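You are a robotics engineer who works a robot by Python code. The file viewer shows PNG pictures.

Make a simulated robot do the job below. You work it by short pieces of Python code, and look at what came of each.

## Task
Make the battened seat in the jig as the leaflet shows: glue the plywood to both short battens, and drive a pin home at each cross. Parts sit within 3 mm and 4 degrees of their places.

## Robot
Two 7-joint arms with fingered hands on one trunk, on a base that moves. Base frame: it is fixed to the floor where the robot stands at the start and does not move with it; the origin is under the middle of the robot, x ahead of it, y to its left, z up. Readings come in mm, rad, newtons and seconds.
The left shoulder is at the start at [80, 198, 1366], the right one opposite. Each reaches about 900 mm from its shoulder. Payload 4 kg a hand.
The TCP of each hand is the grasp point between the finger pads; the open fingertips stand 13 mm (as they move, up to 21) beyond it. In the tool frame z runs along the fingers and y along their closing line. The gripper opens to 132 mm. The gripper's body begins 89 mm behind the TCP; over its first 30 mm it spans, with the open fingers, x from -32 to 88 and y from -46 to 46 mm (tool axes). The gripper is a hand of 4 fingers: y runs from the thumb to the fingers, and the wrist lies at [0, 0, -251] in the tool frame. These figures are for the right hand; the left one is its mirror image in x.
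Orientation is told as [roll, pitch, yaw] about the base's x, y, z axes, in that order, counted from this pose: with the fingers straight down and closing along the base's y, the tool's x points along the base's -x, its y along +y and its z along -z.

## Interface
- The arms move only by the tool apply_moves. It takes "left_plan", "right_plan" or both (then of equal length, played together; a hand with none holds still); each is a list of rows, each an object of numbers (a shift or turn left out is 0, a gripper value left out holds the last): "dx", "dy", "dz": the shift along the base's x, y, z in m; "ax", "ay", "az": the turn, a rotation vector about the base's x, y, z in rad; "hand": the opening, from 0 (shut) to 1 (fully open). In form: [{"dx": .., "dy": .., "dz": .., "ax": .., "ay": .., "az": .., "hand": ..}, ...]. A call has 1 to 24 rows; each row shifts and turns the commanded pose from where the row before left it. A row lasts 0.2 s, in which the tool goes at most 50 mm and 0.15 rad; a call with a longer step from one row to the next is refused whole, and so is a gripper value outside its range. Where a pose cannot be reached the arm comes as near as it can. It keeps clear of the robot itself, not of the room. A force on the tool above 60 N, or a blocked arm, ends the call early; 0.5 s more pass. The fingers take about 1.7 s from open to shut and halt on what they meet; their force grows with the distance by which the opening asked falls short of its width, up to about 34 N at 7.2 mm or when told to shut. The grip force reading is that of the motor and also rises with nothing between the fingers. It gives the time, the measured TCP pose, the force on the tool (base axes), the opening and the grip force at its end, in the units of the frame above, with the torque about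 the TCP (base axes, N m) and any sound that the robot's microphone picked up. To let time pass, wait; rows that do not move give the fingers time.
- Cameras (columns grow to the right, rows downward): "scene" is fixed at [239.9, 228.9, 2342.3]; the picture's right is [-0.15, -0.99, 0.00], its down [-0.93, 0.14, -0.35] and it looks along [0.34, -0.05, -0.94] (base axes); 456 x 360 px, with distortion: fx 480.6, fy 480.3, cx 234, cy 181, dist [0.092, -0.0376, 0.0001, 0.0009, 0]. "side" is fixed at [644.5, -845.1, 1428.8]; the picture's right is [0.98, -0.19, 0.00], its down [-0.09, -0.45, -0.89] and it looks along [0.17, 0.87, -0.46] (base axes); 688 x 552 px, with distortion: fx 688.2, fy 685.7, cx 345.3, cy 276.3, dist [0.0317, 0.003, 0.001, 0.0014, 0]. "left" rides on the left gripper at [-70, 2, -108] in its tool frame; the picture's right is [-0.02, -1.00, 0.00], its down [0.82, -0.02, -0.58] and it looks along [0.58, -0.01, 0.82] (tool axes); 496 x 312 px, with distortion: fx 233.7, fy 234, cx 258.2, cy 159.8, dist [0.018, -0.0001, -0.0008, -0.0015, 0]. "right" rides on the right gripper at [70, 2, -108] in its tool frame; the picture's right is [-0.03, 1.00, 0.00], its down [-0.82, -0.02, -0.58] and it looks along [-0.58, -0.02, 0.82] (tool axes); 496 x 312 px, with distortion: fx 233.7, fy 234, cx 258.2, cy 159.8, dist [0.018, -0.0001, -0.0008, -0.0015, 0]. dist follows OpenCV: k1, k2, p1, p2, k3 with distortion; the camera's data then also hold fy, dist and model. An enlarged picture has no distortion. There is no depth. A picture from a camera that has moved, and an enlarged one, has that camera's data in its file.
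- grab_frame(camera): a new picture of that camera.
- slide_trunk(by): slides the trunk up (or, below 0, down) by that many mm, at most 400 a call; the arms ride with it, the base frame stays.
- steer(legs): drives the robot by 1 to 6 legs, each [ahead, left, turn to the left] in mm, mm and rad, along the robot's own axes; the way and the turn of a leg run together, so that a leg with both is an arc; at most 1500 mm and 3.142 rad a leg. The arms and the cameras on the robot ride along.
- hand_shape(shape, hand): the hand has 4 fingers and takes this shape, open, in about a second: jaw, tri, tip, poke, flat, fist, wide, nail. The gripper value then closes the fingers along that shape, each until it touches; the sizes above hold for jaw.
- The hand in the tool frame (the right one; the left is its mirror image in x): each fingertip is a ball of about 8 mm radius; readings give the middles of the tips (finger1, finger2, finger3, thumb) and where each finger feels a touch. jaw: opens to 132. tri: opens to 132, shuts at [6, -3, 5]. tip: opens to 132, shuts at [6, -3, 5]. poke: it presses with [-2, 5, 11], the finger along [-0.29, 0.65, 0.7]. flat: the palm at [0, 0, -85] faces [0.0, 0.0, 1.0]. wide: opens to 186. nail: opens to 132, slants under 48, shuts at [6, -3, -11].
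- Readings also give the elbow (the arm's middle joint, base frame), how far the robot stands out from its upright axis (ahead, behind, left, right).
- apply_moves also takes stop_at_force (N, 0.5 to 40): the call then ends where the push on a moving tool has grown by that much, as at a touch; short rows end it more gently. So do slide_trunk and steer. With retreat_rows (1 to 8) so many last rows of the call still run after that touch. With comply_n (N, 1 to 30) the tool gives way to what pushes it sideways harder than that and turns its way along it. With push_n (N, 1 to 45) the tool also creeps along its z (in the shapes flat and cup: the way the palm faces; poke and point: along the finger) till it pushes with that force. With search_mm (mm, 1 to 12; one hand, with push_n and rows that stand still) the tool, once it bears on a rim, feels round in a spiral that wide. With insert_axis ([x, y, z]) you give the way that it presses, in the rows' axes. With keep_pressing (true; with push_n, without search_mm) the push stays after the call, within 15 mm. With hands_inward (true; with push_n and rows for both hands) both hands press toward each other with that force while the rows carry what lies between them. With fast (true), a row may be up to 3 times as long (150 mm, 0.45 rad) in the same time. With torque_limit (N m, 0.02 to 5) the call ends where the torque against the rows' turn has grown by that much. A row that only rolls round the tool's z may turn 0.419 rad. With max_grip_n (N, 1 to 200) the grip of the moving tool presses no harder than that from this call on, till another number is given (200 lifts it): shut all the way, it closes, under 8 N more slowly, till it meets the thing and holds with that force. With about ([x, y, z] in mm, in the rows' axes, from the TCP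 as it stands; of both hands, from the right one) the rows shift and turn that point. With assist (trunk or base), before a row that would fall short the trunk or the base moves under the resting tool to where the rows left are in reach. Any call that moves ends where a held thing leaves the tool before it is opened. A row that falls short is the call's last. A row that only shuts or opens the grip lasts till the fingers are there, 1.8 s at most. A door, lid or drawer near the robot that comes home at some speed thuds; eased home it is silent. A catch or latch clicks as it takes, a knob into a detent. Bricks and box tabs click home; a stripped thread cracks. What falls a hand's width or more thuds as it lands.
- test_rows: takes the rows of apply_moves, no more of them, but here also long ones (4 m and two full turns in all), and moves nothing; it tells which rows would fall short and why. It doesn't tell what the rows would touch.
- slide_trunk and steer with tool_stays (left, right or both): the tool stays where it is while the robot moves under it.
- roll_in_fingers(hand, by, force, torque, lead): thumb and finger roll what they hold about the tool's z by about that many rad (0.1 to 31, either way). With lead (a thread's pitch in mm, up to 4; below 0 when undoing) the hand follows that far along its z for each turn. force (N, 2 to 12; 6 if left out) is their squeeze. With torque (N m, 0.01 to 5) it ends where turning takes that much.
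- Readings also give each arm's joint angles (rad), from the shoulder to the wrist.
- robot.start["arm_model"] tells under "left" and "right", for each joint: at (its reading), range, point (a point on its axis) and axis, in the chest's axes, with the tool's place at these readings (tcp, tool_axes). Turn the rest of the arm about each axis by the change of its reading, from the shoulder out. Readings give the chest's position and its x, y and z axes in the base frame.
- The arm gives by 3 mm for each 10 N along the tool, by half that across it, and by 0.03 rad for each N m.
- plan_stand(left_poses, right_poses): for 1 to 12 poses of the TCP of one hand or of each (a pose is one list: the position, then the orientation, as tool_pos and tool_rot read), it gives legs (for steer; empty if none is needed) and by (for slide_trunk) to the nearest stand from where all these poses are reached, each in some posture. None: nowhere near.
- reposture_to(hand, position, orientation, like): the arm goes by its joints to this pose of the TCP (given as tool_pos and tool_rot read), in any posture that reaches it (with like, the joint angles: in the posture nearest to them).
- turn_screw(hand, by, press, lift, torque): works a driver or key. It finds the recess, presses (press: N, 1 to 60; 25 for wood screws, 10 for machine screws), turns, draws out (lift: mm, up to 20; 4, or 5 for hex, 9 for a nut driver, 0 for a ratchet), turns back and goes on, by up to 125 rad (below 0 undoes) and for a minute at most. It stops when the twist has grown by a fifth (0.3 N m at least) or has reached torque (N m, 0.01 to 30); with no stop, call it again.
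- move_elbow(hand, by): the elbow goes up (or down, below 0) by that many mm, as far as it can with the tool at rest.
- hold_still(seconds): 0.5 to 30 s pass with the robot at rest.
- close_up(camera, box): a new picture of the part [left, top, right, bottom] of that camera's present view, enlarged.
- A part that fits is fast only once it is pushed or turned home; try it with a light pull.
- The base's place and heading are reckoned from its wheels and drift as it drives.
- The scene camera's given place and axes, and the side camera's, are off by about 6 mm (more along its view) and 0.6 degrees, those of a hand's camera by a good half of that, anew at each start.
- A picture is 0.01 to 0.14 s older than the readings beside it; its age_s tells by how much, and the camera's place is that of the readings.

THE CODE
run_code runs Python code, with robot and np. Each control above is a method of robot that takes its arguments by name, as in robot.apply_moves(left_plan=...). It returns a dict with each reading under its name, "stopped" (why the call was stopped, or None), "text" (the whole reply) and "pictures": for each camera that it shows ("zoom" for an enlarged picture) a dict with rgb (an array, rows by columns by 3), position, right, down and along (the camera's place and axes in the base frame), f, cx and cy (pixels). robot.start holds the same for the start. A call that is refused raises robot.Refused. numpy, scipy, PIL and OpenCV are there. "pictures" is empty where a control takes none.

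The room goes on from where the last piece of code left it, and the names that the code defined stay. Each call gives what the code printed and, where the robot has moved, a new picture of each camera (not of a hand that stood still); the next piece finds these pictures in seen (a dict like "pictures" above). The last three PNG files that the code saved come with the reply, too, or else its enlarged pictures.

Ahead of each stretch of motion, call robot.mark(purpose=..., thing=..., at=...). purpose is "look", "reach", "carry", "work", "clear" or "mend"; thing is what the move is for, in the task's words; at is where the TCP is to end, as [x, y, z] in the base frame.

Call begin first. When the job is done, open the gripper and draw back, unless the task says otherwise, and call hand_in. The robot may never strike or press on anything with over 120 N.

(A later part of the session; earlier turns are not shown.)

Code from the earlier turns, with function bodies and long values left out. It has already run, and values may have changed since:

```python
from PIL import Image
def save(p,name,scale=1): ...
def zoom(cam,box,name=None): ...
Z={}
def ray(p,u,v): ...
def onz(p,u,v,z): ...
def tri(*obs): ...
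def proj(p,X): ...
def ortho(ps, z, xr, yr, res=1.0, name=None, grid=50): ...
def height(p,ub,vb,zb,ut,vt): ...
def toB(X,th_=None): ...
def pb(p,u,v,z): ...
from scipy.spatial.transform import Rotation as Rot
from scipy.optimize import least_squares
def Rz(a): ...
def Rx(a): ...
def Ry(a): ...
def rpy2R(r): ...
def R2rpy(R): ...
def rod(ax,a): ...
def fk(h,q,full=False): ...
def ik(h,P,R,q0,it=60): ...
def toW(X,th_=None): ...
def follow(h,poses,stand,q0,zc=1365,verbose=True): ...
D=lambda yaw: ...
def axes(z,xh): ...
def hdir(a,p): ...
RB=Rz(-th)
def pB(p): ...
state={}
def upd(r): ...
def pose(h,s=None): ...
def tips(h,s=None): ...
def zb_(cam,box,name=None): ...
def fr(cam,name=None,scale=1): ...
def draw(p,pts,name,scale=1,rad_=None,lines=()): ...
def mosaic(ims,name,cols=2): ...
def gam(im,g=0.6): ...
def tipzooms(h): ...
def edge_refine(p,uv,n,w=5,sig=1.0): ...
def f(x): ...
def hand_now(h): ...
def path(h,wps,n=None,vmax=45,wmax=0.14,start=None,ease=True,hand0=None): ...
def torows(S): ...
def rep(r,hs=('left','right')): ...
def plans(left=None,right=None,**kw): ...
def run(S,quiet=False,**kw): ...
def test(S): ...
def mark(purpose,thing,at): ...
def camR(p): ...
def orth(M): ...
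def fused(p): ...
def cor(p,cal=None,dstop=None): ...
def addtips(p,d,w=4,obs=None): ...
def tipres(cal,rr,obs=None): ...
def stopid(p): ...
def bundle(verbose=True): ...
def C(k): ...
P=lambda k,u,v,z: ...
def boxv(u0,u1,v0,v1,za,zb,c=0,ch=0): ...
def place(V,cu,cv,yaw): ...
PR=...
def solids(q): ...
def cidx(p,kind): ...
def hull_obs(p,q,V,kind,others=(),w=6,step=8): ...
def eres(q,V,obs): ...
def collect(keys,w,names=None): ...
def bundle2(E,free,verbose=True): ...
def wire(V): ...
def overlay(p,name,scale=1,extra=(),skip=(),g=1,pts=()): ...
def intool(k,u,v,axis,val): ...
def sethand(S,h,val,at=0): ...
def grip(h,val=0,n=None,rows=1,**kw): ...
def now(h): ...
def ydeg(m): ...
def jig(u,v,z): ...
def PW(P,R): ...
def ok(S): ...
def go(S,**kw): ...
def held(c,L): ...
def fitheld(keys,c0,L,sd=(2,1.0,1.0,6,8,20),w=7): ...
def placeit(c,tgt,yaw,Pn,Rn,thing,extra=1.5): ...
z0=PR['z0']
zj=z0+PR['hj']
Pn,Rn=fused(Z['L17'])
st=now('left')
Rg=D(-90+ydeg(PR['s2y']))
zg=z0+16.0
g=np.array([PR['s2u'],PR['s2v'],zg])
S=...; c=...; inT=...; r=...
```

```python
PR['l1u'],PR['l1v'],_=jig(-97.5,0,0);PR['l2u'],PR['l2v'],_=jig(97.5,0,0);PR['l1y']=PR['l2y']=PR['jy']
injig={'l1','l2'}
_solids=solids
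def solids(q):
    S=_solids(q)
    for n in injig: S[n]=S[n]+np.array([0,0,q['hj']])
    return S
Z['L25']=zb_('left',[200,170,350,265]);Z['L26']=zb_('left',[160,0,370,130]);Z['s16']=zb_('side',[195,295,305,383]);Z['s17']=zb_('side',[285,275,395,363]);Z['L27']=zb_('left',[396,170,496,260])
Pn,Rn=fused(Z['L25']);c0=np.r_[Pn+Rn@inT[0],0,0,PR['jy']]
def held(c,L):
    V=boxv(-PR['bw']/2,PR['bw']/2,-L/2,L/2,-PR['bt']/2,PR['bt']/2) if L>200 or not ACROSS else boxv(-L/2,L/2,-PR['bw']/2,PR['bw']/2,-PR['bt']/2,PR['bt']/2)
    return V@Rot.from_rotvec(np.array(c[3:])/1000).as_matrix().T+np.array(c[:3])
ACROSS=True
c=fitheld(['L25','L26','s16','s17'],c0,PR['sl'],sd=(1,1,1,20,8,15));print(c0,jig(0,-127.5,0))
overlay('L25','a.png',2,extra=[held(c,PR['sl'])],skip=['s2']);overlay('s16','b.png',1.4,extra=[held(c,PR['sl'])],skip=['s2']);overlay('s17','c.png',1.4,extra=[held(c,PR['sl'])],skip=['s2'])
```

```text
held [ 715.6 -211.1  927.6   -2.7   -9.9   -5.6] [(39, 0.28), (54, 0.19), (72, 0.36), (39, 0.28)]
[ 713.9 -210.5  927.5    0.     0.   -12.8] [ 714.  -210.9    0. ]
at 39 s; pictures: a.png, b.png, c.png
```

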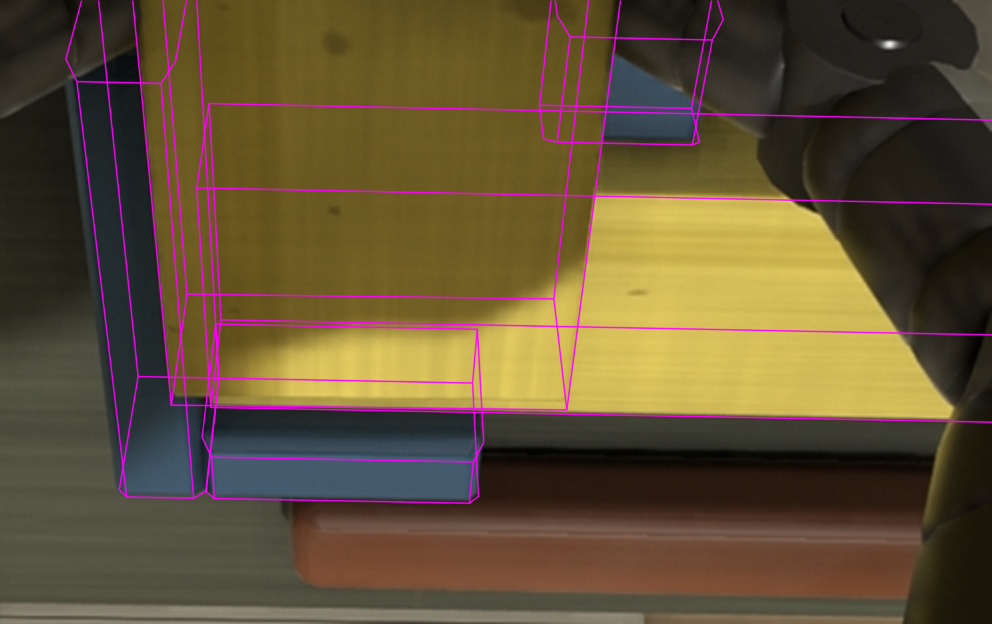

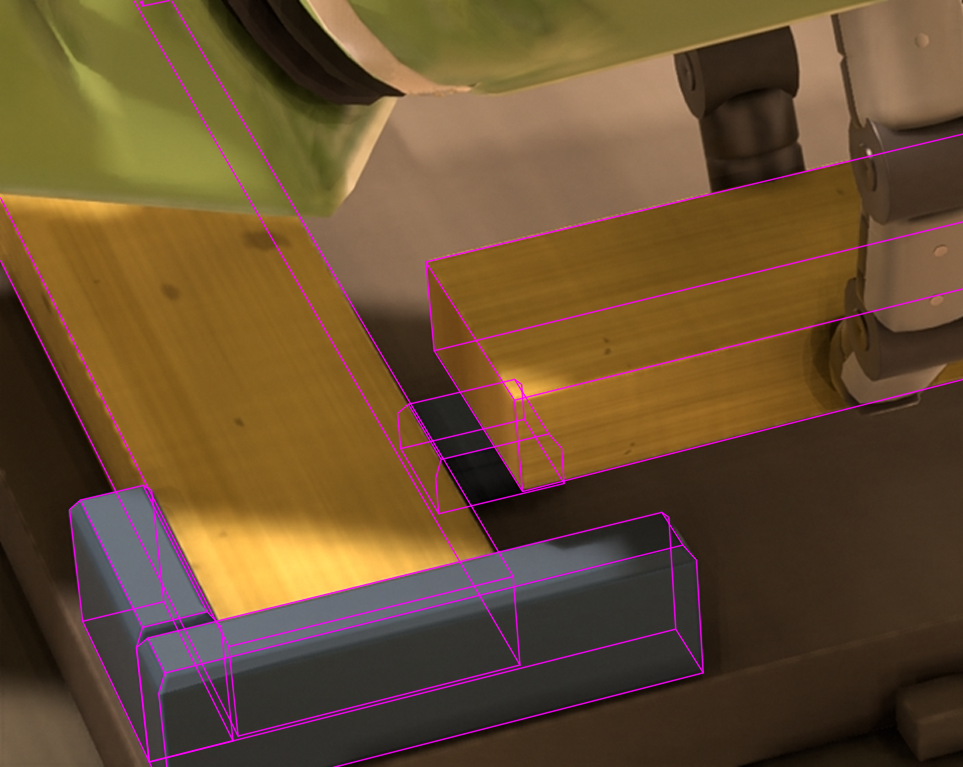

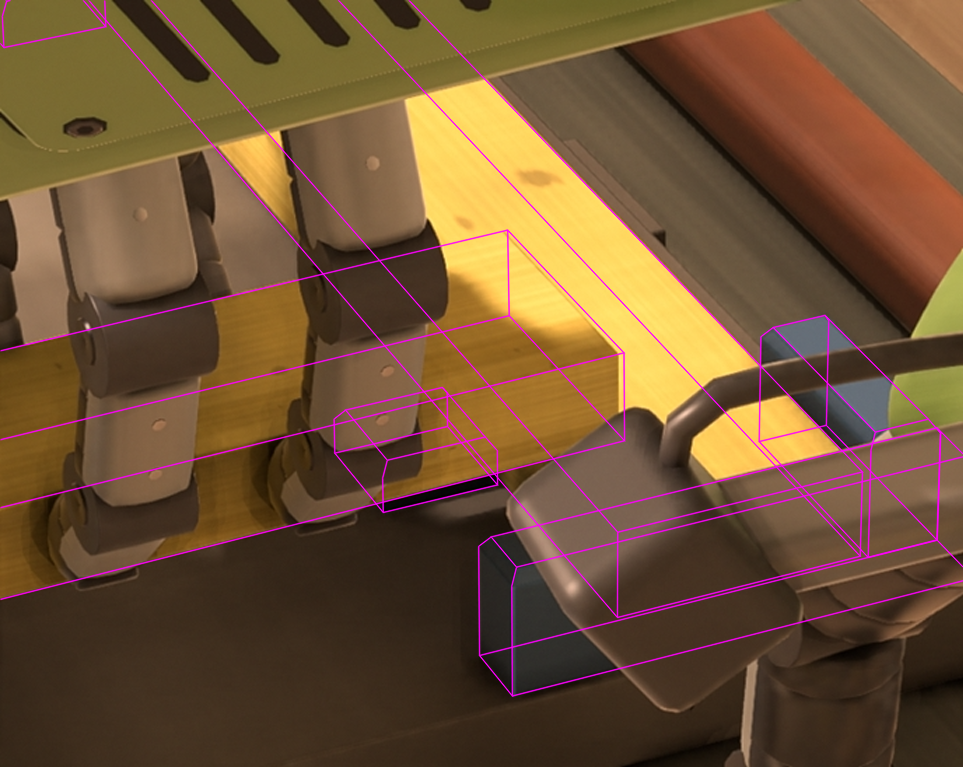

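```python
PR['sl']=148.4;c[0]=715.1
r=placeit(c,jig(-0.2,-127.5,0),PR['jy'],Pn,Rn,'short batten',extra=1.0)
```

```text
to [ 714.9 -210.7  903.1] from [ 716.1 -210.9  935.5]
t 40.5 stopped None
left [ 713.  -211.7  903. ] rpy [  0.2   0.1 178.9] F [-0.7  0.7  2.2] T [-0.02, 0.06, 0.0] gap 41.3 grip 21.7 q [-0.63, -0.176, 1.028, 0.979, 0.843, -2.304, -0.117]
  > left_touch: [[-18.1, 22.5, 4.1], [19.0, 22.2, 3.6], [17.6, -23.6, 3.6], [-18.4, -21.9, 3.8]]
  > left joints allow a turn about the tool's z of: [3.142, -3.316]
  > stops so far: 1
at 40 s; pictures: scene, left, side
```

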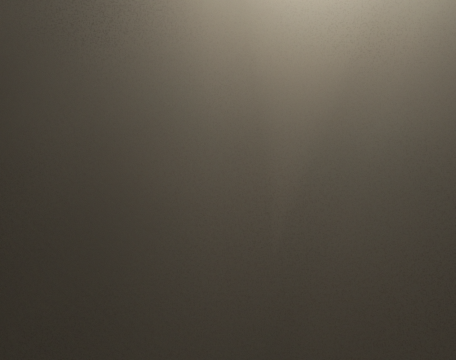

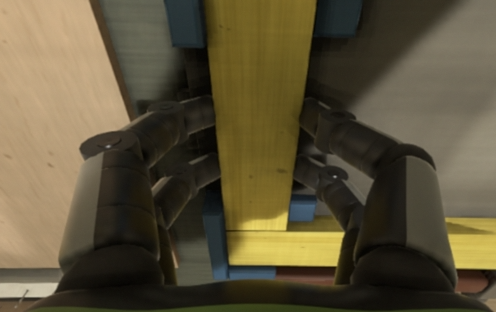

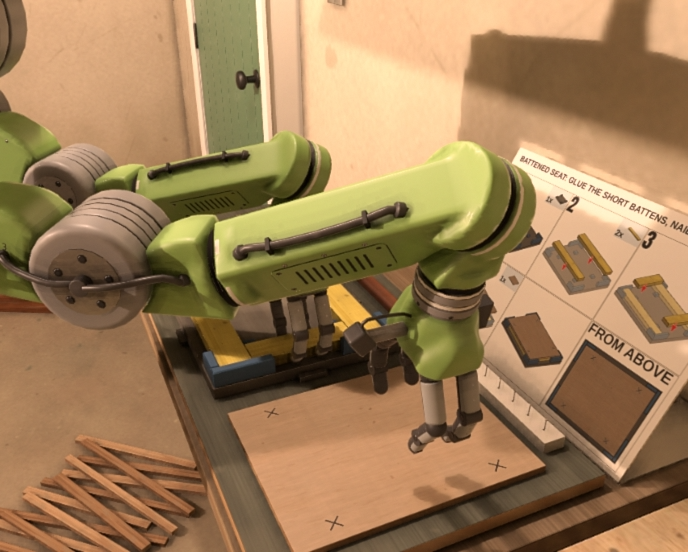

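```python
print(tri((C('s8'),309,109),(C('L1'),39,127)),onz(C('s8'),346,406,z0),height(C('s8'),346,406,z0,298,33))
injig.add('s2');PR['s2u'],PR['s2v'],_=jig(0,-127.5,0);PR['s2y']=PR['jy']+1570.8
st=now('left')
mark('clear','short batten',st[0]+(0,1,24))
r=grip('left',54/132)
g=np.array([PR['s1u'],PR['s1v'],zg]);Rg=D(-90+ydeg(PR['s1y']))
mark('reach','second short batten',g)
S=plans(left=[(st[0]+(0,1,25),None),((722,-140,946),D(-172)),((725,215,944),D(-92)),((g[0]+0.5,g[1]-4,921),Rg)],start=st)
r=go(S)
Z['L28']=fr('left');overlay('L28','a.png',2)
```

```text
(array([647.3, 364.9, 972.8]), [2.0, 2.0]) [646.1 370.4 869.3] (array([646.1, 370.4, 869.3]), np.float64(128.78208289196618))
t 41.7 stopped None
left [ 716.  -210.   902.6] rpy [  0.1   0.1 178.9] F [-0.4 -0.6  0.6] T [-0.02, 0.0, -0.02] gap 55.2 grip 0.1 q [-0.628, -0.176, 1.025, 0.979, 0.841, -2.3, -0.12]
  > left_mean force: [0.21, 0.36, 1.67]
  > right_mean force: [-0.08, -0.12, 0.06]
  > left joints allow a turn about the tool's z of: [3.142, -3.316]
  > stops so far: 1
t 46.2 stopped None
left [714.9 308.4 921.2] rpy [ -0.5   0.5 -88.7] F [-0.1  0.7 -0.1] T [-0.02, 0.03, 0.04] gap 55.0 grip 0.0 q [0.656, -0.185, 1.197, 0.798, 0.822, -2.281, 0.192]
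  > left joints allow a turn about the tool's z of: [3.491, -2.967]
  > stops so far: 1
at 46 s; pictures: scene, left, side, a.png
```

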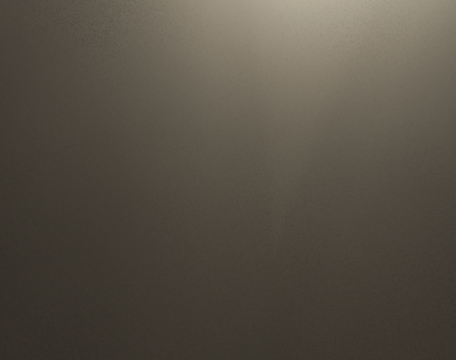

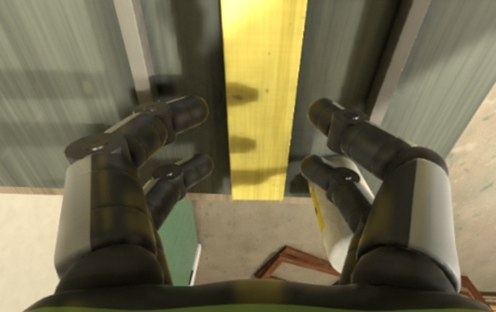

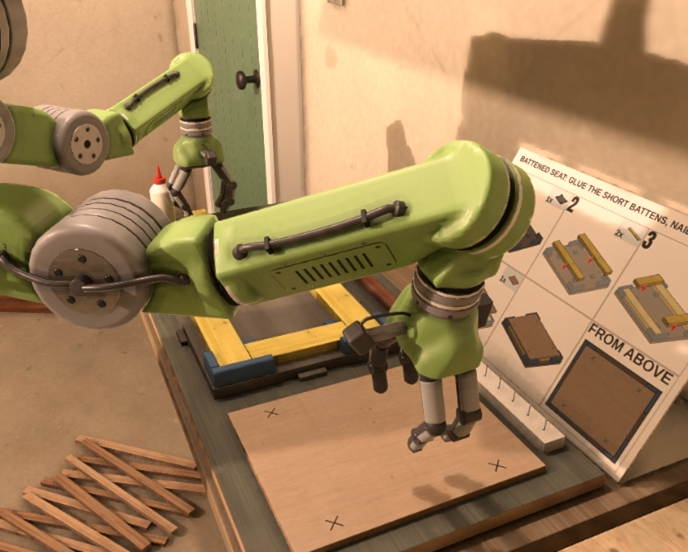

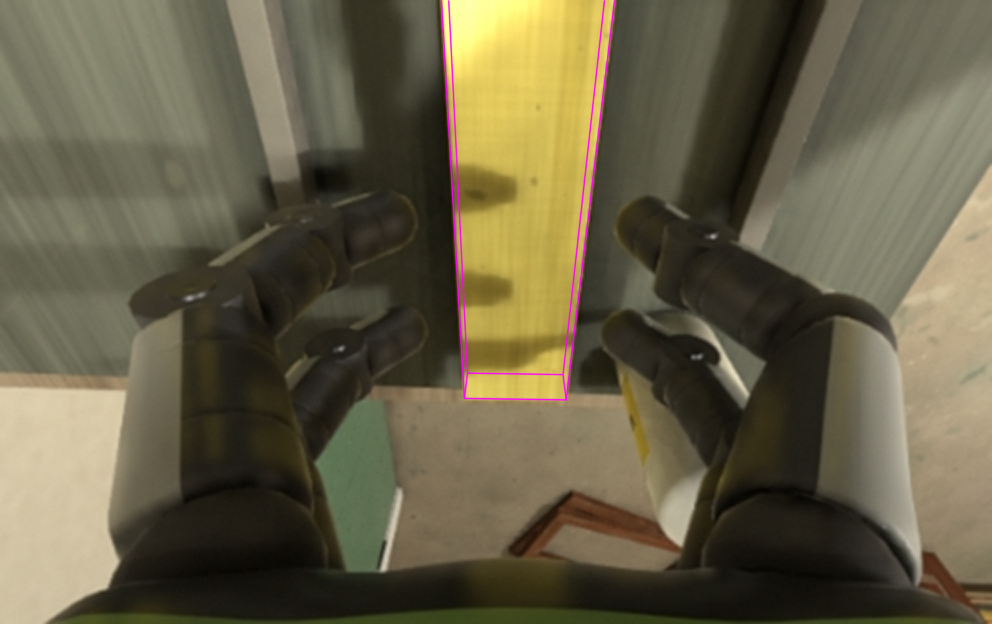

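```python
Z['L29']=zb_('left',[280,140,400,290]);Z['s18']=zb_('side',[120,155,230,243])
g=np.array([PR['s1u'],PR['s1v']-0.5,zg])
S={'left':path('left',[(g+(0,0,20),Rg),(g,Rg)],vmax=14,start=fused(Z['L28']))}
r=go(S)
if r and not r['stopped'] and np.linalg.norm(state['left_contact_force'])<4:
    r=grip('left',0,22)
    Z['L30']=zb_('left',[170,130,340,240]);Z['L31']=zb_('left',[150,0,370,140]);Pg,Rg_=fused(Z['L30']);print(Pg)
    c0=np.r_[PR['s1u'],PR['s1v'],z0+PR['bt']/2,0,0,PR['s1y']];ACROSS=False
    c=fitheld(['L30','L31'],c0,PR['sl'],sd=(2,2,0.3,2,2,20));ACROSS=True
    Rc=Rot.from_rotvec(c[3:]/1000).as_matrix();inT=(Rg_.T@(c[:3]-Pg),Rg_.T@Rc);print(inT[0])
    Rs=D(ydeg(PR['jy']));t4=jig(0,127.5,zj+PR['bt']/2)-Rs@inT[0];print(t4)
    mark('carry','second short batten',t4)
    S=plans(left=[((Pg[0]+1,Pg[1]-3,915),None),((718,245,942),D(-80)),((718,90,943),D(-12)),(t4+(0,0,31),Rs)],start=(Pg,Rg_),vmax=42)
    r=go(S)
    Z['L32']=zb_('left',[170,170,350,283]);Z['L33']=zb_('left',[160,0,370,130]);Z['L34']=zb_('left',[0,170,130,280])
    Pn,Rn=fused(Z['L32']);c0=np.r_[Pn+Rn@inT[0],0,0,PR['jy']]
    overlay('L32','a.png',2,extra=[held(c0,PR['sl'])],skip=['s1']);overlay('L33','b.png',2,extra=[held(c0,PR['sl'])],skip=['s1'])
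```

```text
t 47.5 stopped None
left [712.9 309.1 885.2] rpy [ -0.1   0.  -88.8] F [-0.9 -0.3  0.8] T [-0.04, 0.01, -0.01] gap 55.0 grip 0.1 q [0.665, -0.171, 1.098, 0.813, 0.752, -2.159, 0.11]
  > left joints allow a turn about the tool's z of: [3.316, -2.967]
  > stops so far: 1
t 49.0 stopped None
left [712.8 309.1 884.7] rpy [ -0.1   0.  -88.8] F [-0.3  0.5  0.4] T [-0.04, -0.0, 0.03] gap 40.8 grip 21.7 q [0.665, -0.171, 1.096, 0.813, 0.752, -2.159, 0.108]
  > left_mean force: [0.0, -0.18, 0.12]
  > left_touch: [[-18.0, 22.9, 4.2], [17.9, 23.3, 5.1], [18.2, -22.4, 4.2], [-18.5, -22.0, 4.7]]
  > right_mean force: [-0.26, -0.11, -0.08]
  > left joints allow a turn about the tool's z of: [3.316, -2.967]
  > stops so far: 1
[712.6 308.7 884.3]
held [712.8 310.4 877.7   0.2  -0.   21.6] [(64, 0.3), (56, 0.17)]
[1.7 0.2 6.6]
[718.9  43.8 901.8]
t 51.9 stopped stopped in row 13 (right hand): the arm was blocked; the commanded pose is now the measured one
left [718.4 109.8 943.1] rpy [  0.6  -0.2 -18.9] F [-0.2  1.  -1.1] T [0.01, 0.06, -0.03] gap 40.8 grip 22.2 q [0.192, -0.724, 1.681, 0.82, 0.775, -2.206, 1.827]
  > left_touch: [[-17.7, 22.7, 4.2], [18.1, 21.8, 5.4], [17.7, -22.5, 3.9], [-18.1, -22.4, 4.7]]
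  > left joints allow a turn about the tool's z of: [5.236, -1.047]
  > the left upper arm leant on something, up to 46 N
  > hardest press of base, trunk or arm so far: 44 N
  > stops so far: 2
  > stopped in row 13 (right hand): the arm was blocked; the commanded pose is now the measured one
at 52 s; hardest press of base, trunk or arm so far: 44 N; pictures: scene, left, side, a.png, b.png
```

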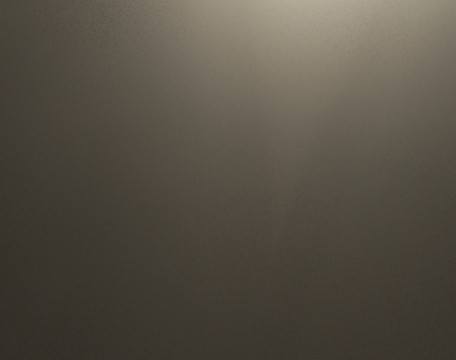

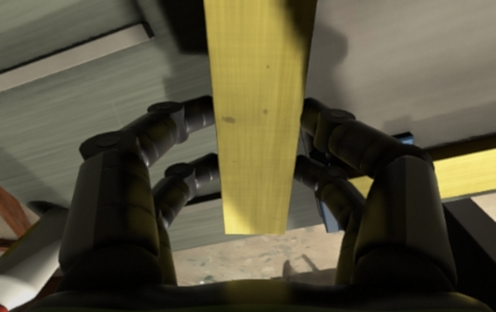

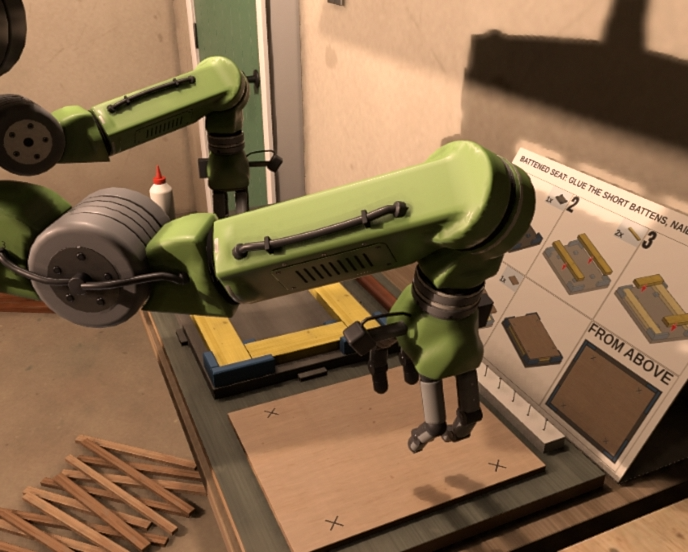

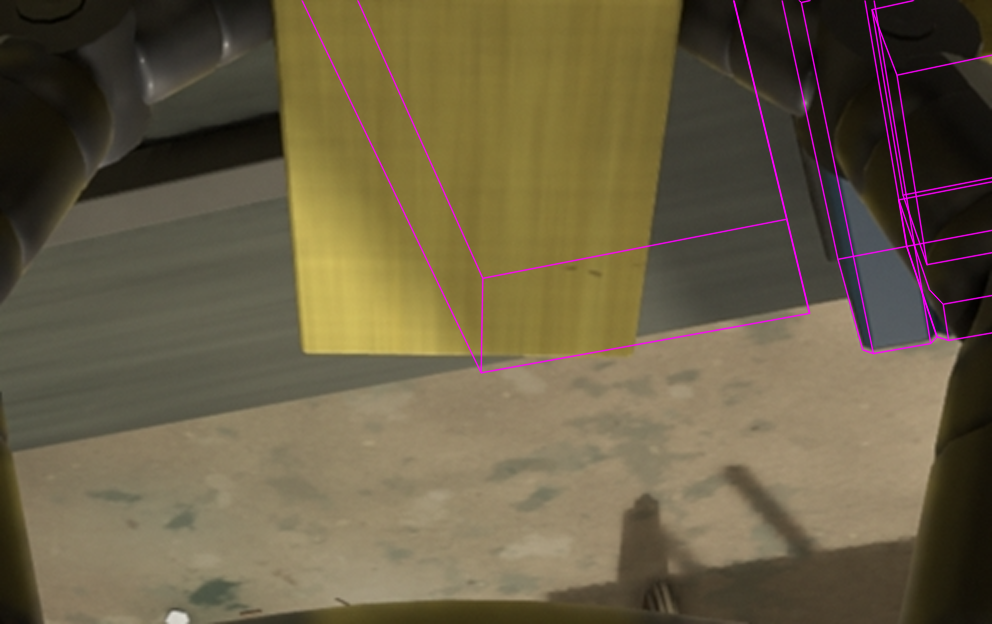

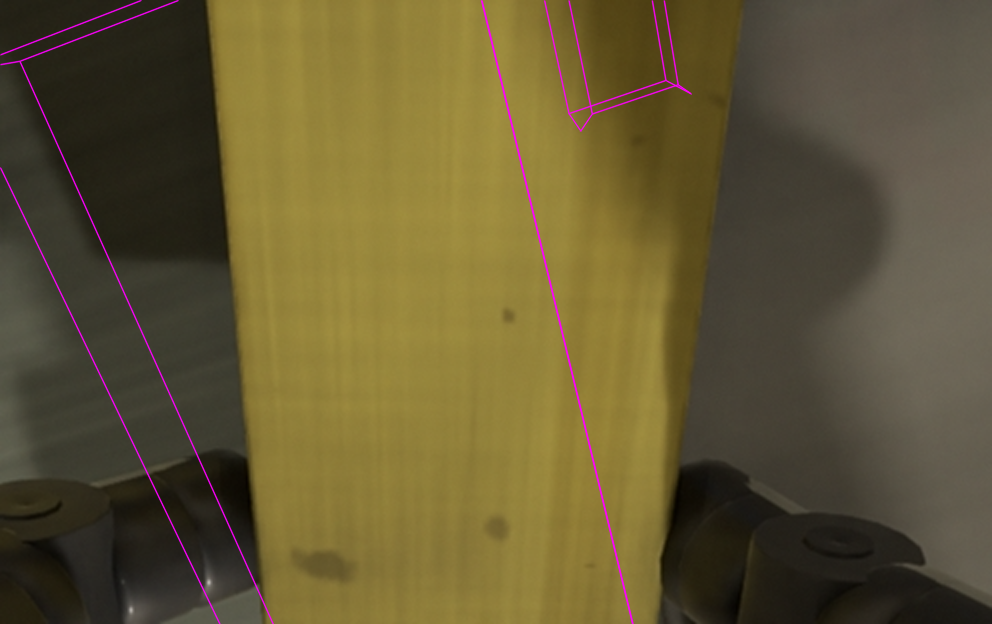

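```python
print(state['left_elbow'],RB@np.array(state['left_elbow']),RB@np.array(state['chest position']),state['right_joint angles'],state['trunk travel left (down, up)'])
def chest(): return RB@np.array(state['chest position']),RB@np.array(state['chest axes']).T
def simq(h,Sh,q0=None,show=True):
    Cp,Cr=chest();q=np.array(state[h+'_joint angles'] if q0 is None else q0,float);Q=[];em=0
    for P,R,_ in Sh:
        q,e=ik(h,Cr.T@(P-Cp),Cr.T@R,q,25);Q.append(q);em=max(em,e)
    Q=np.array(Q)
    if show: print(h,'end',np.round(Q[-1],2).tolist(),'min',np.round(Q.min(0),2).tolist(),'max',np.round(Q.max(0),2).tolist(),'err',round(em,3))
    return Q
Q=simq('left',S['left'],[0.665,-0.171,1.096,0.813,0.752,-2.159,0.108]);print(np.round(Q[8:],2))
np.set_printoptions(precision=2)
Cp,Cr=chest();P,R=pose('left')
for q3 in (1.68,1.5,1.3,1.1):
    def f(q):
        p,r_=fk('left',q);return np.r_[(p-Cr.T@(P-Cp))/100,Rot.from_matrix(r_@(Cr.T@R).T).as_rotvec(),q[2]-q3]
    s=least_squares(f,state['left_joint angles']);print(s.x,fk('left',s.x,True)[2][2:4]+[0,0,Cp[2]])
np.set_printoptions(precision=1)
zoom('side',[0,0,260,208],'a.png')
```

```text
[387.9, 148.3, 1172.8] [ 412.2   50.8 1172.8] [ 291.7 -157.7 1362.6] [0.541, -0.353, 1.529, 0.71, 2.244, 2.698, -0.026] [-771.0, 69.0]
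left end [0.01, -0.74, 1.66, 0.83, 0.76, -2.18, 2.31] min [0.01, -0.74, 1.08, 0.8, 0.74, -2.33, 0.1] max [0.67, -0.16, 1.66, 0.85, 0.86, -2.14, 2.31] err 0.001
[[ 0.3 -0.6  1.6  0.8  0.8 -2.2  1.3]
 [ 0.3 -0.7  1.6  0.8  0.8 -2.2  1.5]
 [ 0.2 -0.7  1.7  0.8  0.8 -2.2  1.7]
 [ 0.2 -0.7  1.7  0.8  0.8 -2.2  1.9]
 [ 0.1 -0.7  1.7  0.8  0.8 -2.2  2.1]
 [ 0.1 -0.7  1.7  0.8  0.8 -2.2  2.2]
 [ 0.  -0.7  1.7  0.8  0.8 -2.2  2.3]]
[ 0.19 -0.72  1.68  0.81  0.77 -2.2   1.82] [[ -30.19  175.25 1236.66]
 [ 125.05  205.92 1169.92]]
[ 0.19 -0.64  1.5   0.99  0.85 -2.33  1.9 ] [[ -19.99  177.27 1228.26]
 [ 127.92  206.5  1146.  ]]
[ 0.19 -0.54  1.3   1.17  0.96 -2.48  2.01] [[  -6.36  179.96 1218.97]
 [ 132.7   207.45 1122.01]]
[ 0.19 -0.44  1.1   1.33  1.09 -2.64  2.14] [[   9.07  183.01 1210.65]
 [ 138.59  208.62 1100.81]]
at 52 s; hardest press of base, trunk or arm so far: 44 N; pictures: a.png
```

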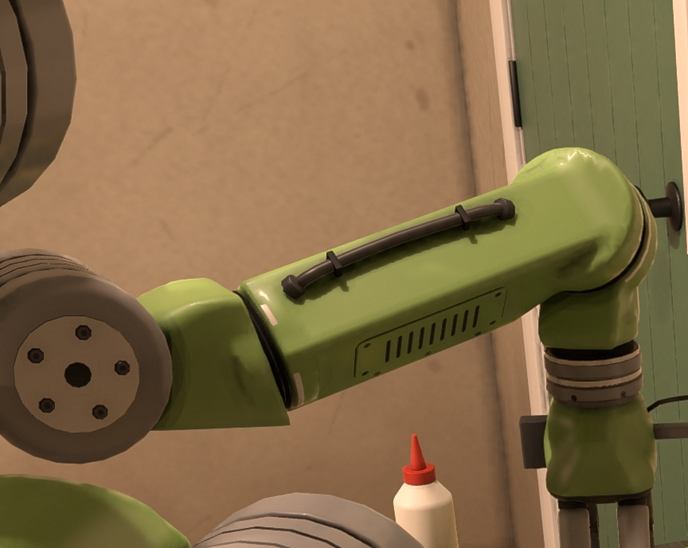

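```python
def margins(S):
    good=True
    for h,s in S.items():
        Q=simq(h,s)
        if Q[:,2].max()>max(1.52,state[h+'_joint angles'][2]+0.02) or Q[:,1].min()<-0.95 or np.abs(Q[:,6]).max()>2.95 or np.abs(Q[:,5]).max()>2.84 or np.abs(Q[:,4]).max()>2.8 or Q[:,3].max()>2.4: good=False;print('MARGIN',h)
    return good
def go(S,force=False,**kw):
    a=margins(S);b=ok(S)
    if (a or force) and b: return run(S,**kw)
mark('mend','second short batten',pose('left')[0])
r=upd(robot.move_elbow(hand='left',by=-50));rep(r)
mark('carry','second short batten',t4)
S=plans(left=[(t4+(0,0,31),Rs)],start=now('left'),vmax=35)
r=go(S)
Z['L32']=zb_('left',[170,170,350,283]);Z['L33']=zb_('left',[160,0,370,130]);Z['L34']=zb_('left',[0,170,130,280]);Z['L35']=zb_('left',[366,170,496,280])
Pn,Rn=fused(Z['L32']);c0=np.r_[Pn+Rn@inT[0],0,0,PR['jy']]
overlay('L32','a.png',2,extra=[held(c0,PR['sl'])],skip=['s1']);overlay('L33','b.png',2,extra=[held(c0,PR['sl'])],skip=['s1'])
```

```text
t 52.7 stopped None
left [718.4 109.5 943.4] rpy [  0.6  -0.2 -18.9] F [0.2 0.1 0.5] T [0.03, 0.02, 0.02] gap 40.8 grip 21.7 q [0.192, -0.724, 1.681, 0.82, 0.777, -2.208, 1.827]
right [ 725.  -501.1  990.1] rpy [15.1 -0.1  0. ] F [ 0.3  0.8 -0.6] T [-0.01, 0.02, 0.03] gap 58.8 grip 0.0 q [0.541, -0.353, 1.529, 0.71, 2.244, 2.7, -0.028]
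  > left_touch: [[-19.1, 22.6, 4.0], [18.6, 23.4, 5.1], [18.6, -22.4, 4.4], [-17.9, -22.4, 4.9]]
  > the left upper arm leant on something, up to 19 N
  > hardest press of base, trunk or arm so far: 44 N
  > stops so far: 2
left end [0.01, -0.74, 1.66, 0.83, 0.76, -2.18, 2.31] min [0.01, -0.74, 1.66, 0.83, 0.76, -2.21, 1.83] max [0.19, -0.71, 1.66, 0.84, 0.78, -2.18, 2.31] err 0.001
t 53.9 stopped stopped in row 2 (right hand): the arm was blocked; the commanded pose is now the measured one
left [719.9 109.  944. ] rpy [  0.5  -0.3 -18.2] F [ 0.1 -0.3 -1.8] T [0.0, 0.0, 0.0] gap 40.8 grip 22.0 q [0.19, -0.723, 1.681, 0.82, 0.777, -2.21, 1.845]
  > left_touch: [[-17.8, 23.2, 3.9], [18.2, 23.4, 5.5], [18.0, -23.0, 3.6], [-18.7, -21.8, 5.0]]
  > left joints allow a turn about the tool's z of: [5.236, -1.047]
  > the left upper arm leant on something, up to 49 N
  > hardest press of base, trunk or arm so far: 44 N
  > stops so far: 3
  > stopped in row 2 (right hand): the arm was blocked; the commanded pose is now the measured one
at 54 s; hardest press of base, trunk or arm so far: 44 N; pictures: scene, side, a.png, b.png
```

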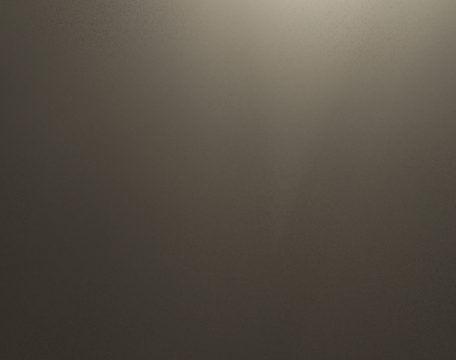

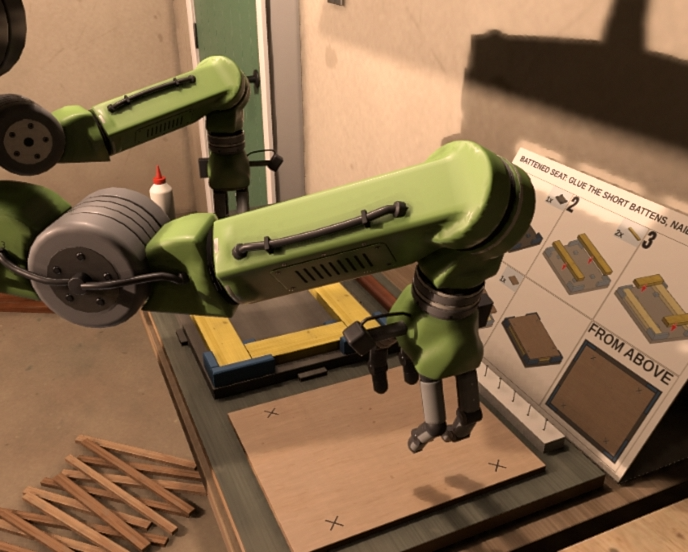

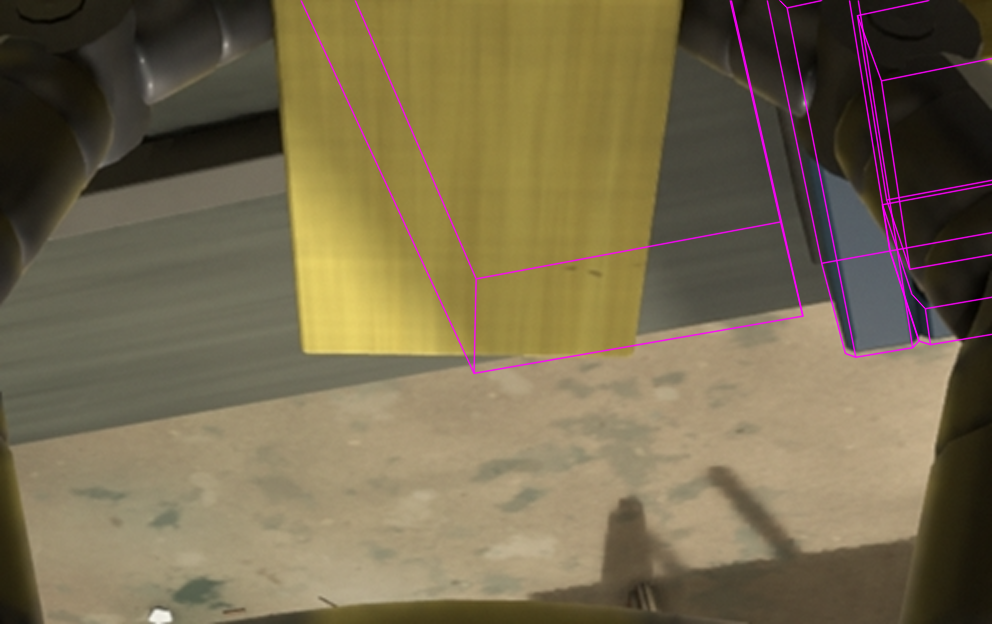

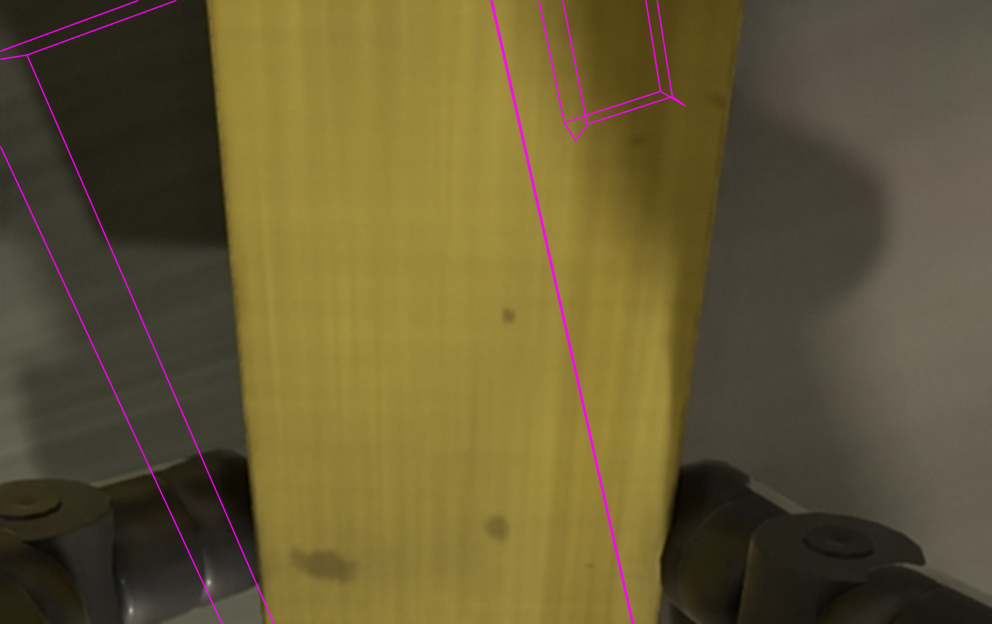

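```python
st=now('left')
for tg in [(760,109,943),(780,100,943)]:
    S=plans(left=[(tg,None)],start=st,vmax=20);Q=simq('left',S['left']);print(fk('left',Q[-1],True)[2][2]);test(S)
for q in ([0.609,-0.686,1.524,1.143,1,1,1],[0.592,-0.723,1.087,1.691,1,1,1],[-0.463,-0.829,1.246,1.5,1,1,1],[0.19,-0.723,1.68,.82,1,1,1],[0.782,-0.632,0.99,1.69,1,1,1]): print(q[:4],fk('left',q,True)[2][2])
Image.fromarray(gam(np.rot90(Z['L1']['rgb'],0),0.7)).resize((992,624)).save('a.png')
Image.fromarray(gam(robot.start['pictures']['left']['rgb'],0.7)).resize((992,624)).save('b.png')
```

```text
left end [0.17, -0.48, 1.57, 0.68, 0.77, -2.2, 1.86] min [0.17, -0.71, 1.57, 0.68, 0.77, -2.21, 1.85] max [0.19, -0.48, 1.66, 0.83, 0.78, -2.2, 1.86] err 0.001
[   2.4  183.3 -148.8]
4 rows: every row is in reach
left fingertips at the last pose, as now bent (base frame): [[730.0, 315.0, 939.0], [694.0, 318.0, 938.0], [690.0, 264.0, 939.0], [726.0, 261.0, 938.0]]
left end [0.14, -0.38, 1.53, 0.61, 0.77, -2.19, 1.88] min [0.14, -0.71, 1.53, 0.61, 0.77, -2.21, 1.85] max [0.19, -0.38, 1.66, 0.83, 0.78, -2.19, 1.88] err 0.001
[  17.7  187.9 -155.9]
5 rows: every row is in reach
left fingertips at the last pose, as now bent (base frame): [[752.0, 311.0, 939.0], [716.0, 314.0, 938.0], [712.0, 260.0, 939.0], [748.0, 257.0, 938.0]]
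[0.609, -0.686, 1.524, 1.143] [  -8.7  135.9 -129.7]
[0.592, -0.723, 1.087, 1.691] [ -13.7  134.7 -125.7]
[-0.463, -0.829, 1.246, 1.5] [ -32.3  251.9 -113.2]
[0.19, -0.723, 1.68, 0.82] [ -30.6  175.7 -125.7]
[0.782, -0.632, 0.99, 1.69] [   8.1  126.8 -135.2]
at 54 s; hardest press of base, trunk or arm so far: 44 N; pictures: scene, side, a.png, b.png
```

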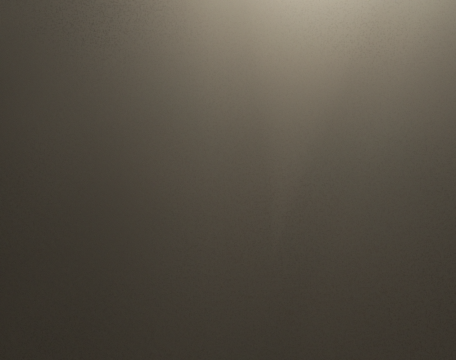

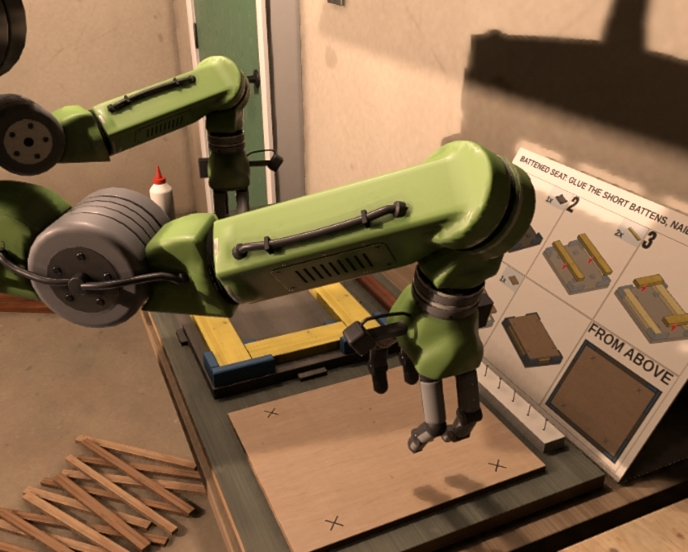

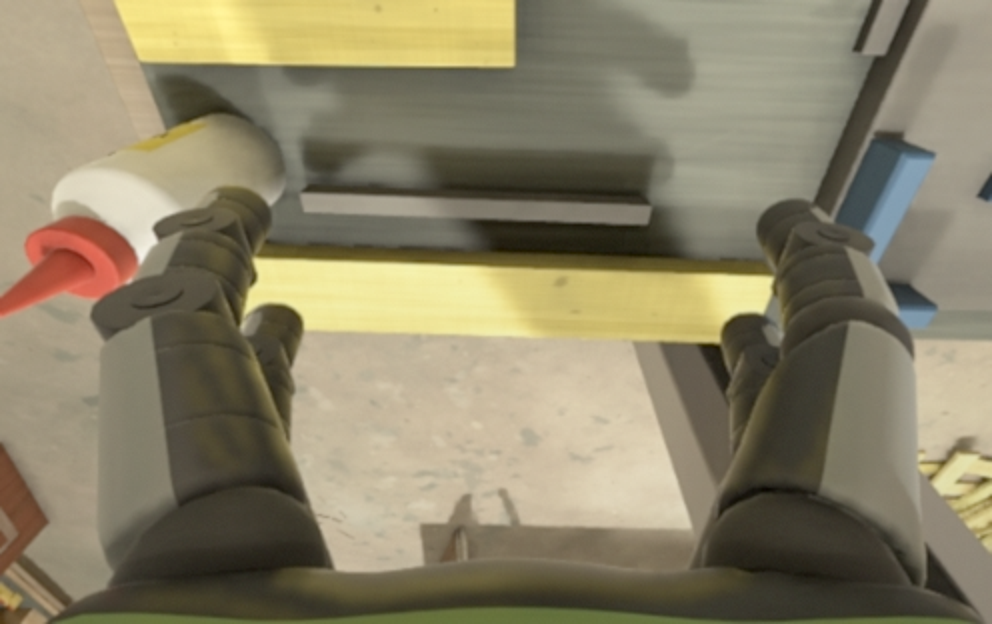

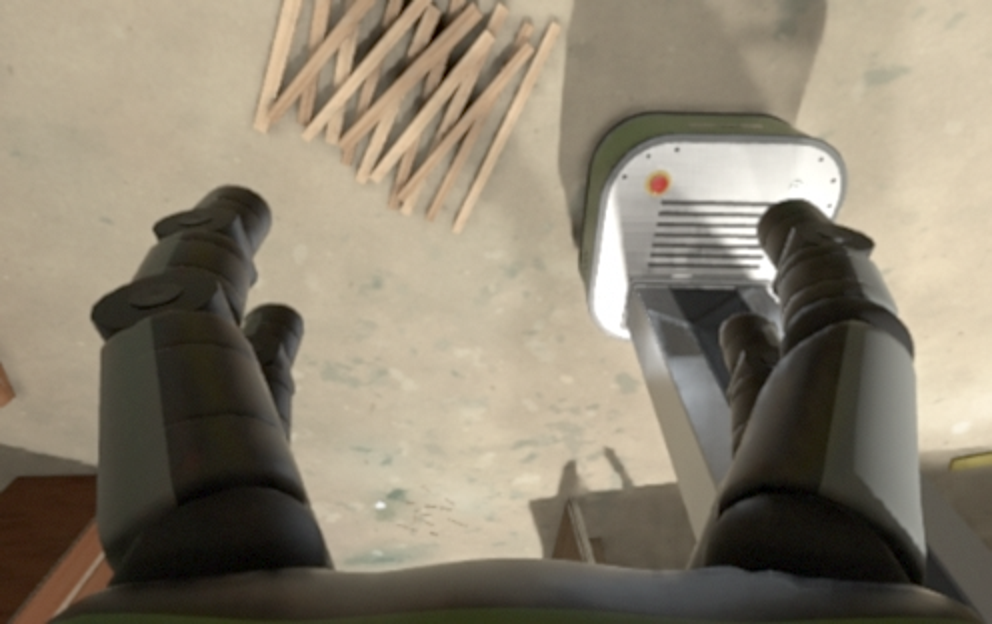

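```python
mark('mend','second short batten',(765,105,943))
S=plans(left=[((765,105,943),None)],start=st,vmax=20)
r=run(S)
```

```text
t 55.1 stopped None
left [763.  106.1 943.3] rpy [  0.5  -0.2 -18.2] F [-0.2 -0.  -1. ] T [-0.01, 0.0, 0.0] gap 40.8 grip 21.9 q [0.161, -0.471, 1.587, 0.658, 0.775, -2.208, 1.871]
  > left_touch: [[-17.7, 23.4, 3.3], [18.4, 23.1, 4.2], [17.8, -22.0, 4.2], [-17.7, -22.4, 5.7]]
  > left joints allow a turn about the tool's z of: [5.236, -1.047]
  > hardest press of base, trunk or arm so far: 44 N
  > stops so far: 3
at 55 s; hardest press of base, trunk or arm so far: 44 N; pictures: scene, left, side
```

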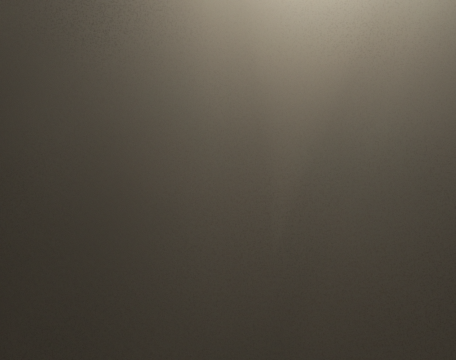

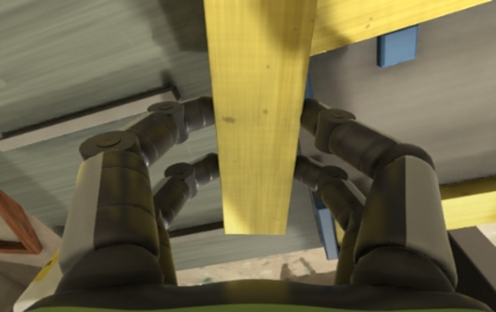

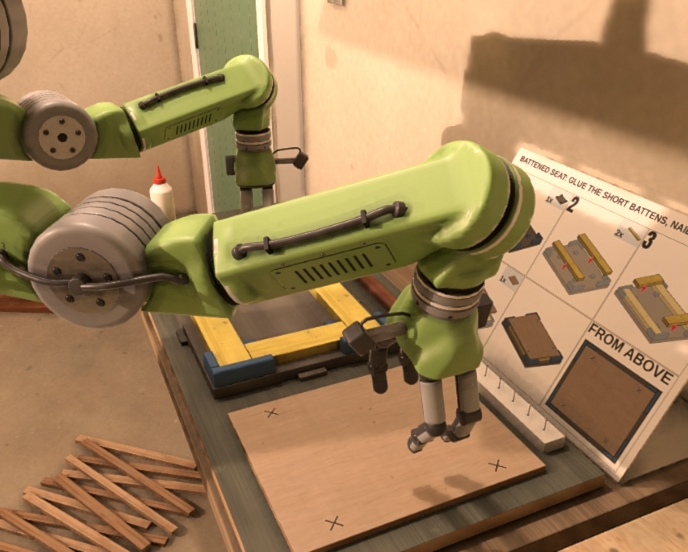

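```python
r=upd(robot.move_elbow(hand='left',by=-70));rep(r,('left',));print(state['left_elbow'])
def colclear(h,q):
    _,_,pts,axs=fk(h,q,True);c=pts[2];a=axs[2];b=np.array([-a[1],a[0],0]);m=1e9
    for s in np.linspace(-70,70,15):
        for t in (-60,60):
            p=c+a*s+b*t;dx=p[0]+76;dy=abs(p[1])-115
            m=min(m,max(dx,dy) if min(dx,dy)<0 else np.hypot(dx,dy))
    return m
for q in ([0.609,-0.686,1.524,1.143,1,1,1],[0.592,-0.723,1.087,1.691,1,1,1],[-0.463,-0.829,1.246,1.5,1,1,1],[0.19,-0.723,1.68,.82,1,1,1],[0.45,-0.8,1.1,1.7,1,1,1]): print(colclear('left',q))
def margins(S):
    good=True
    for h,s in S.items():
        Q=simq(h,s);cc=min(colclear(h,q) for q in Q);print('  column clearance',round(cc))
        if cc<12 or Q[:,2].max()>max(1.56,state[h+'_joint angles'][2]+0.02) or Q[:,1].min()<-1.0 or np.abs(Q[:,6]).max()>2.95 or np.abs(Q[:,5]).max()>2.84 or np.abs(Q[:,4]).max()>2.8 or Q[:,3].max()>2.4: good=False;print('MARGIN',h)
    return good
S=plans(left=[(t4+(0,0,31),Rs)],start=now('left'),vmax=35);print(margins(S),ok(S))
```

```text
t 56.1 stopped None
left [763.4 106.4 943.2] rpy [  0.5  -0.3 -18.2] F [ 0.4 -0.4 -0.1] T [0.02, -0.0, 0.01] gap 40.8 grip 22.0 q [0.162, -0.471, 1.587, 0.66, 0.775, -2.206, 1.871]
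  > left_touch: [[-18.3, 22.8, 4.3], [17.9, 23.2, 4.9], [18.3, -21.7, 4.0], [-18.0, -21.4, 5.7]]
  > hardest press of base, trunk or arm so far: 44 N
  > stops so far: 3
[429.3, 162.5, 1167.7]
7.241480354447534
3.1342862003332583
81.45805815316524
-2.160676417118765
-3.6365531695974482
left end [0.01, -0.74, 1.66, 0.84, 0.77, -2.19, 2.32] min [0.01, -0.74, 1.58, 0.66, 0.76, -2.2, 1.87] max [0.16, -0.47, 1.66, 0.84, 0.77, -2.18, 2.32] err 0.001
  column clearance 4
MARGIN left
False True
at 56 s; hardest press of base, trunk or arm so far: 44 N; pictures: scene, side
```

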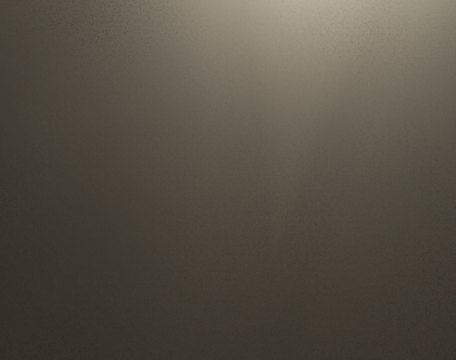

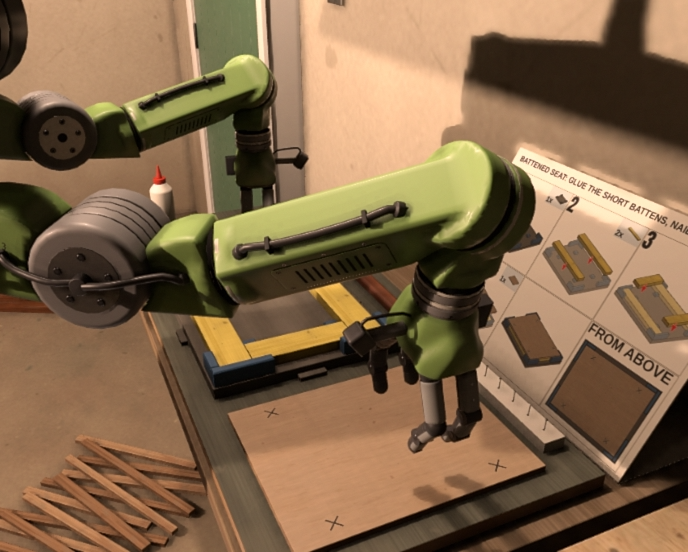

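```python
print([l for l in r['text'].split('\n') if 'elbow' in l])
def ikq(h,P,R,j,val,q0=None):
    Cp,Cr=chest()
    def f(q):
        p,r_=fk(h,q);return np.r_[(p-Cr.T@(np.array(P)-Cp))/100,Rot.from_matrix(r_@(Cr.T@R).T).as_rotvec(),q[j]-val]
    return least_squares(f,state[h+'_joint angles'] if q0 is None else q0).x
def jpath(h,q1,n=6):
    Cp,Cr=chest();q0=np.array(state[h+'_joint angles'])
    for a in np.linspace(0,1,n):
        q=q0+(q1-q0)*a;p,R=fk(h,q);print(Cr@p+Cp,np.degrees(R2rpy(Cr@R)),round(colclear(h,q)))
Pt=t4+(0,0,40)
q1=ikq('left',Pt,Rs,2,1.15);print(np.round(q1,2).tolist());jpath('left',q1)
```

```text
['left_elbow: [429.3, 162.5, 1167.7]', 'right_elbow: [551.9, -289.5, 1171.9]']
[0.01, -0.48, 1.15, 1.32, 1.1, -2.64, 2.64]
[762.7 105.8 944.2] [  0.5  -0.3 -18.1] 30
[756.8  90.6 942.8] [ -0.1  -0.  -14.3] 28
[749.2  76.8 941.8] [ -0.5   0.2 -10.7] 26
[740.2  64.3 941.3] [-0.6  0.4 -7.2] 23
[730.   53.3 941.3] [-0.4  0.3 -3.9] 22
[719.   43.8 941.8] [-0.  -0.  -0.7] 21
at 56 s; hardest press of base, trunk or arm so far: 44 N; pictures: none, as the robot has not moved
```

```python
def repost(h,P,R,q):
    w=PW(P,R);r=upd(robot.reposture_to(hand=h,position=w[:3],orientation=w[3:],like=[float(x) for x in q]));rep(r,(h,));return r
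mark('carry','second short batten',t4)
r=repost('left',Pt,Rs,q1)
Z['L32']=zb_('left',[170,170,350,283]);Z['L33']=zb_('left',[160,0,370,130]);Z['L34']=zb_('left',[0,170,130,280]);Z['L35']=zb_('left',[366,170,496,280])
Pn,Rn=fused(Z['L32']);c0=np.r_[Pn+Rn@inT[0],0,0,PR['jy']]
overlay('L32','a.png',2,extra=[held(c0,PR['sl'])],skip=['s1']);overlay('L33','b.png',2,extra=[held(c0,PR['sl'])],skip=['s1'])
```

```text
t 58.4 stopped None
left [719.5  44.6 942.9] rpy [-0.1  0.3 -0.9] F [-0.6  0.7 -1.4] T [-0.03, 0.01, -0.02] gap 40.8 grip 22.3 q [0.012, -0.742, 1.681, 0.843, 0.803, -2.239, 2.344]
  > left_touch: [[-18.0, 22.6, 3.9], [17.6, 23.1, 5.5], [18.0, -21.5, 4.2], [-17.0, -21.6, 5.1]]
  > hardest press of base, trunk or arm so far: 44 N
  > stops so far: 3
at 58 s; hardest press of base, trunk or arm so far: 44 N; pictures: scene, left, side, a.png, b.png
```

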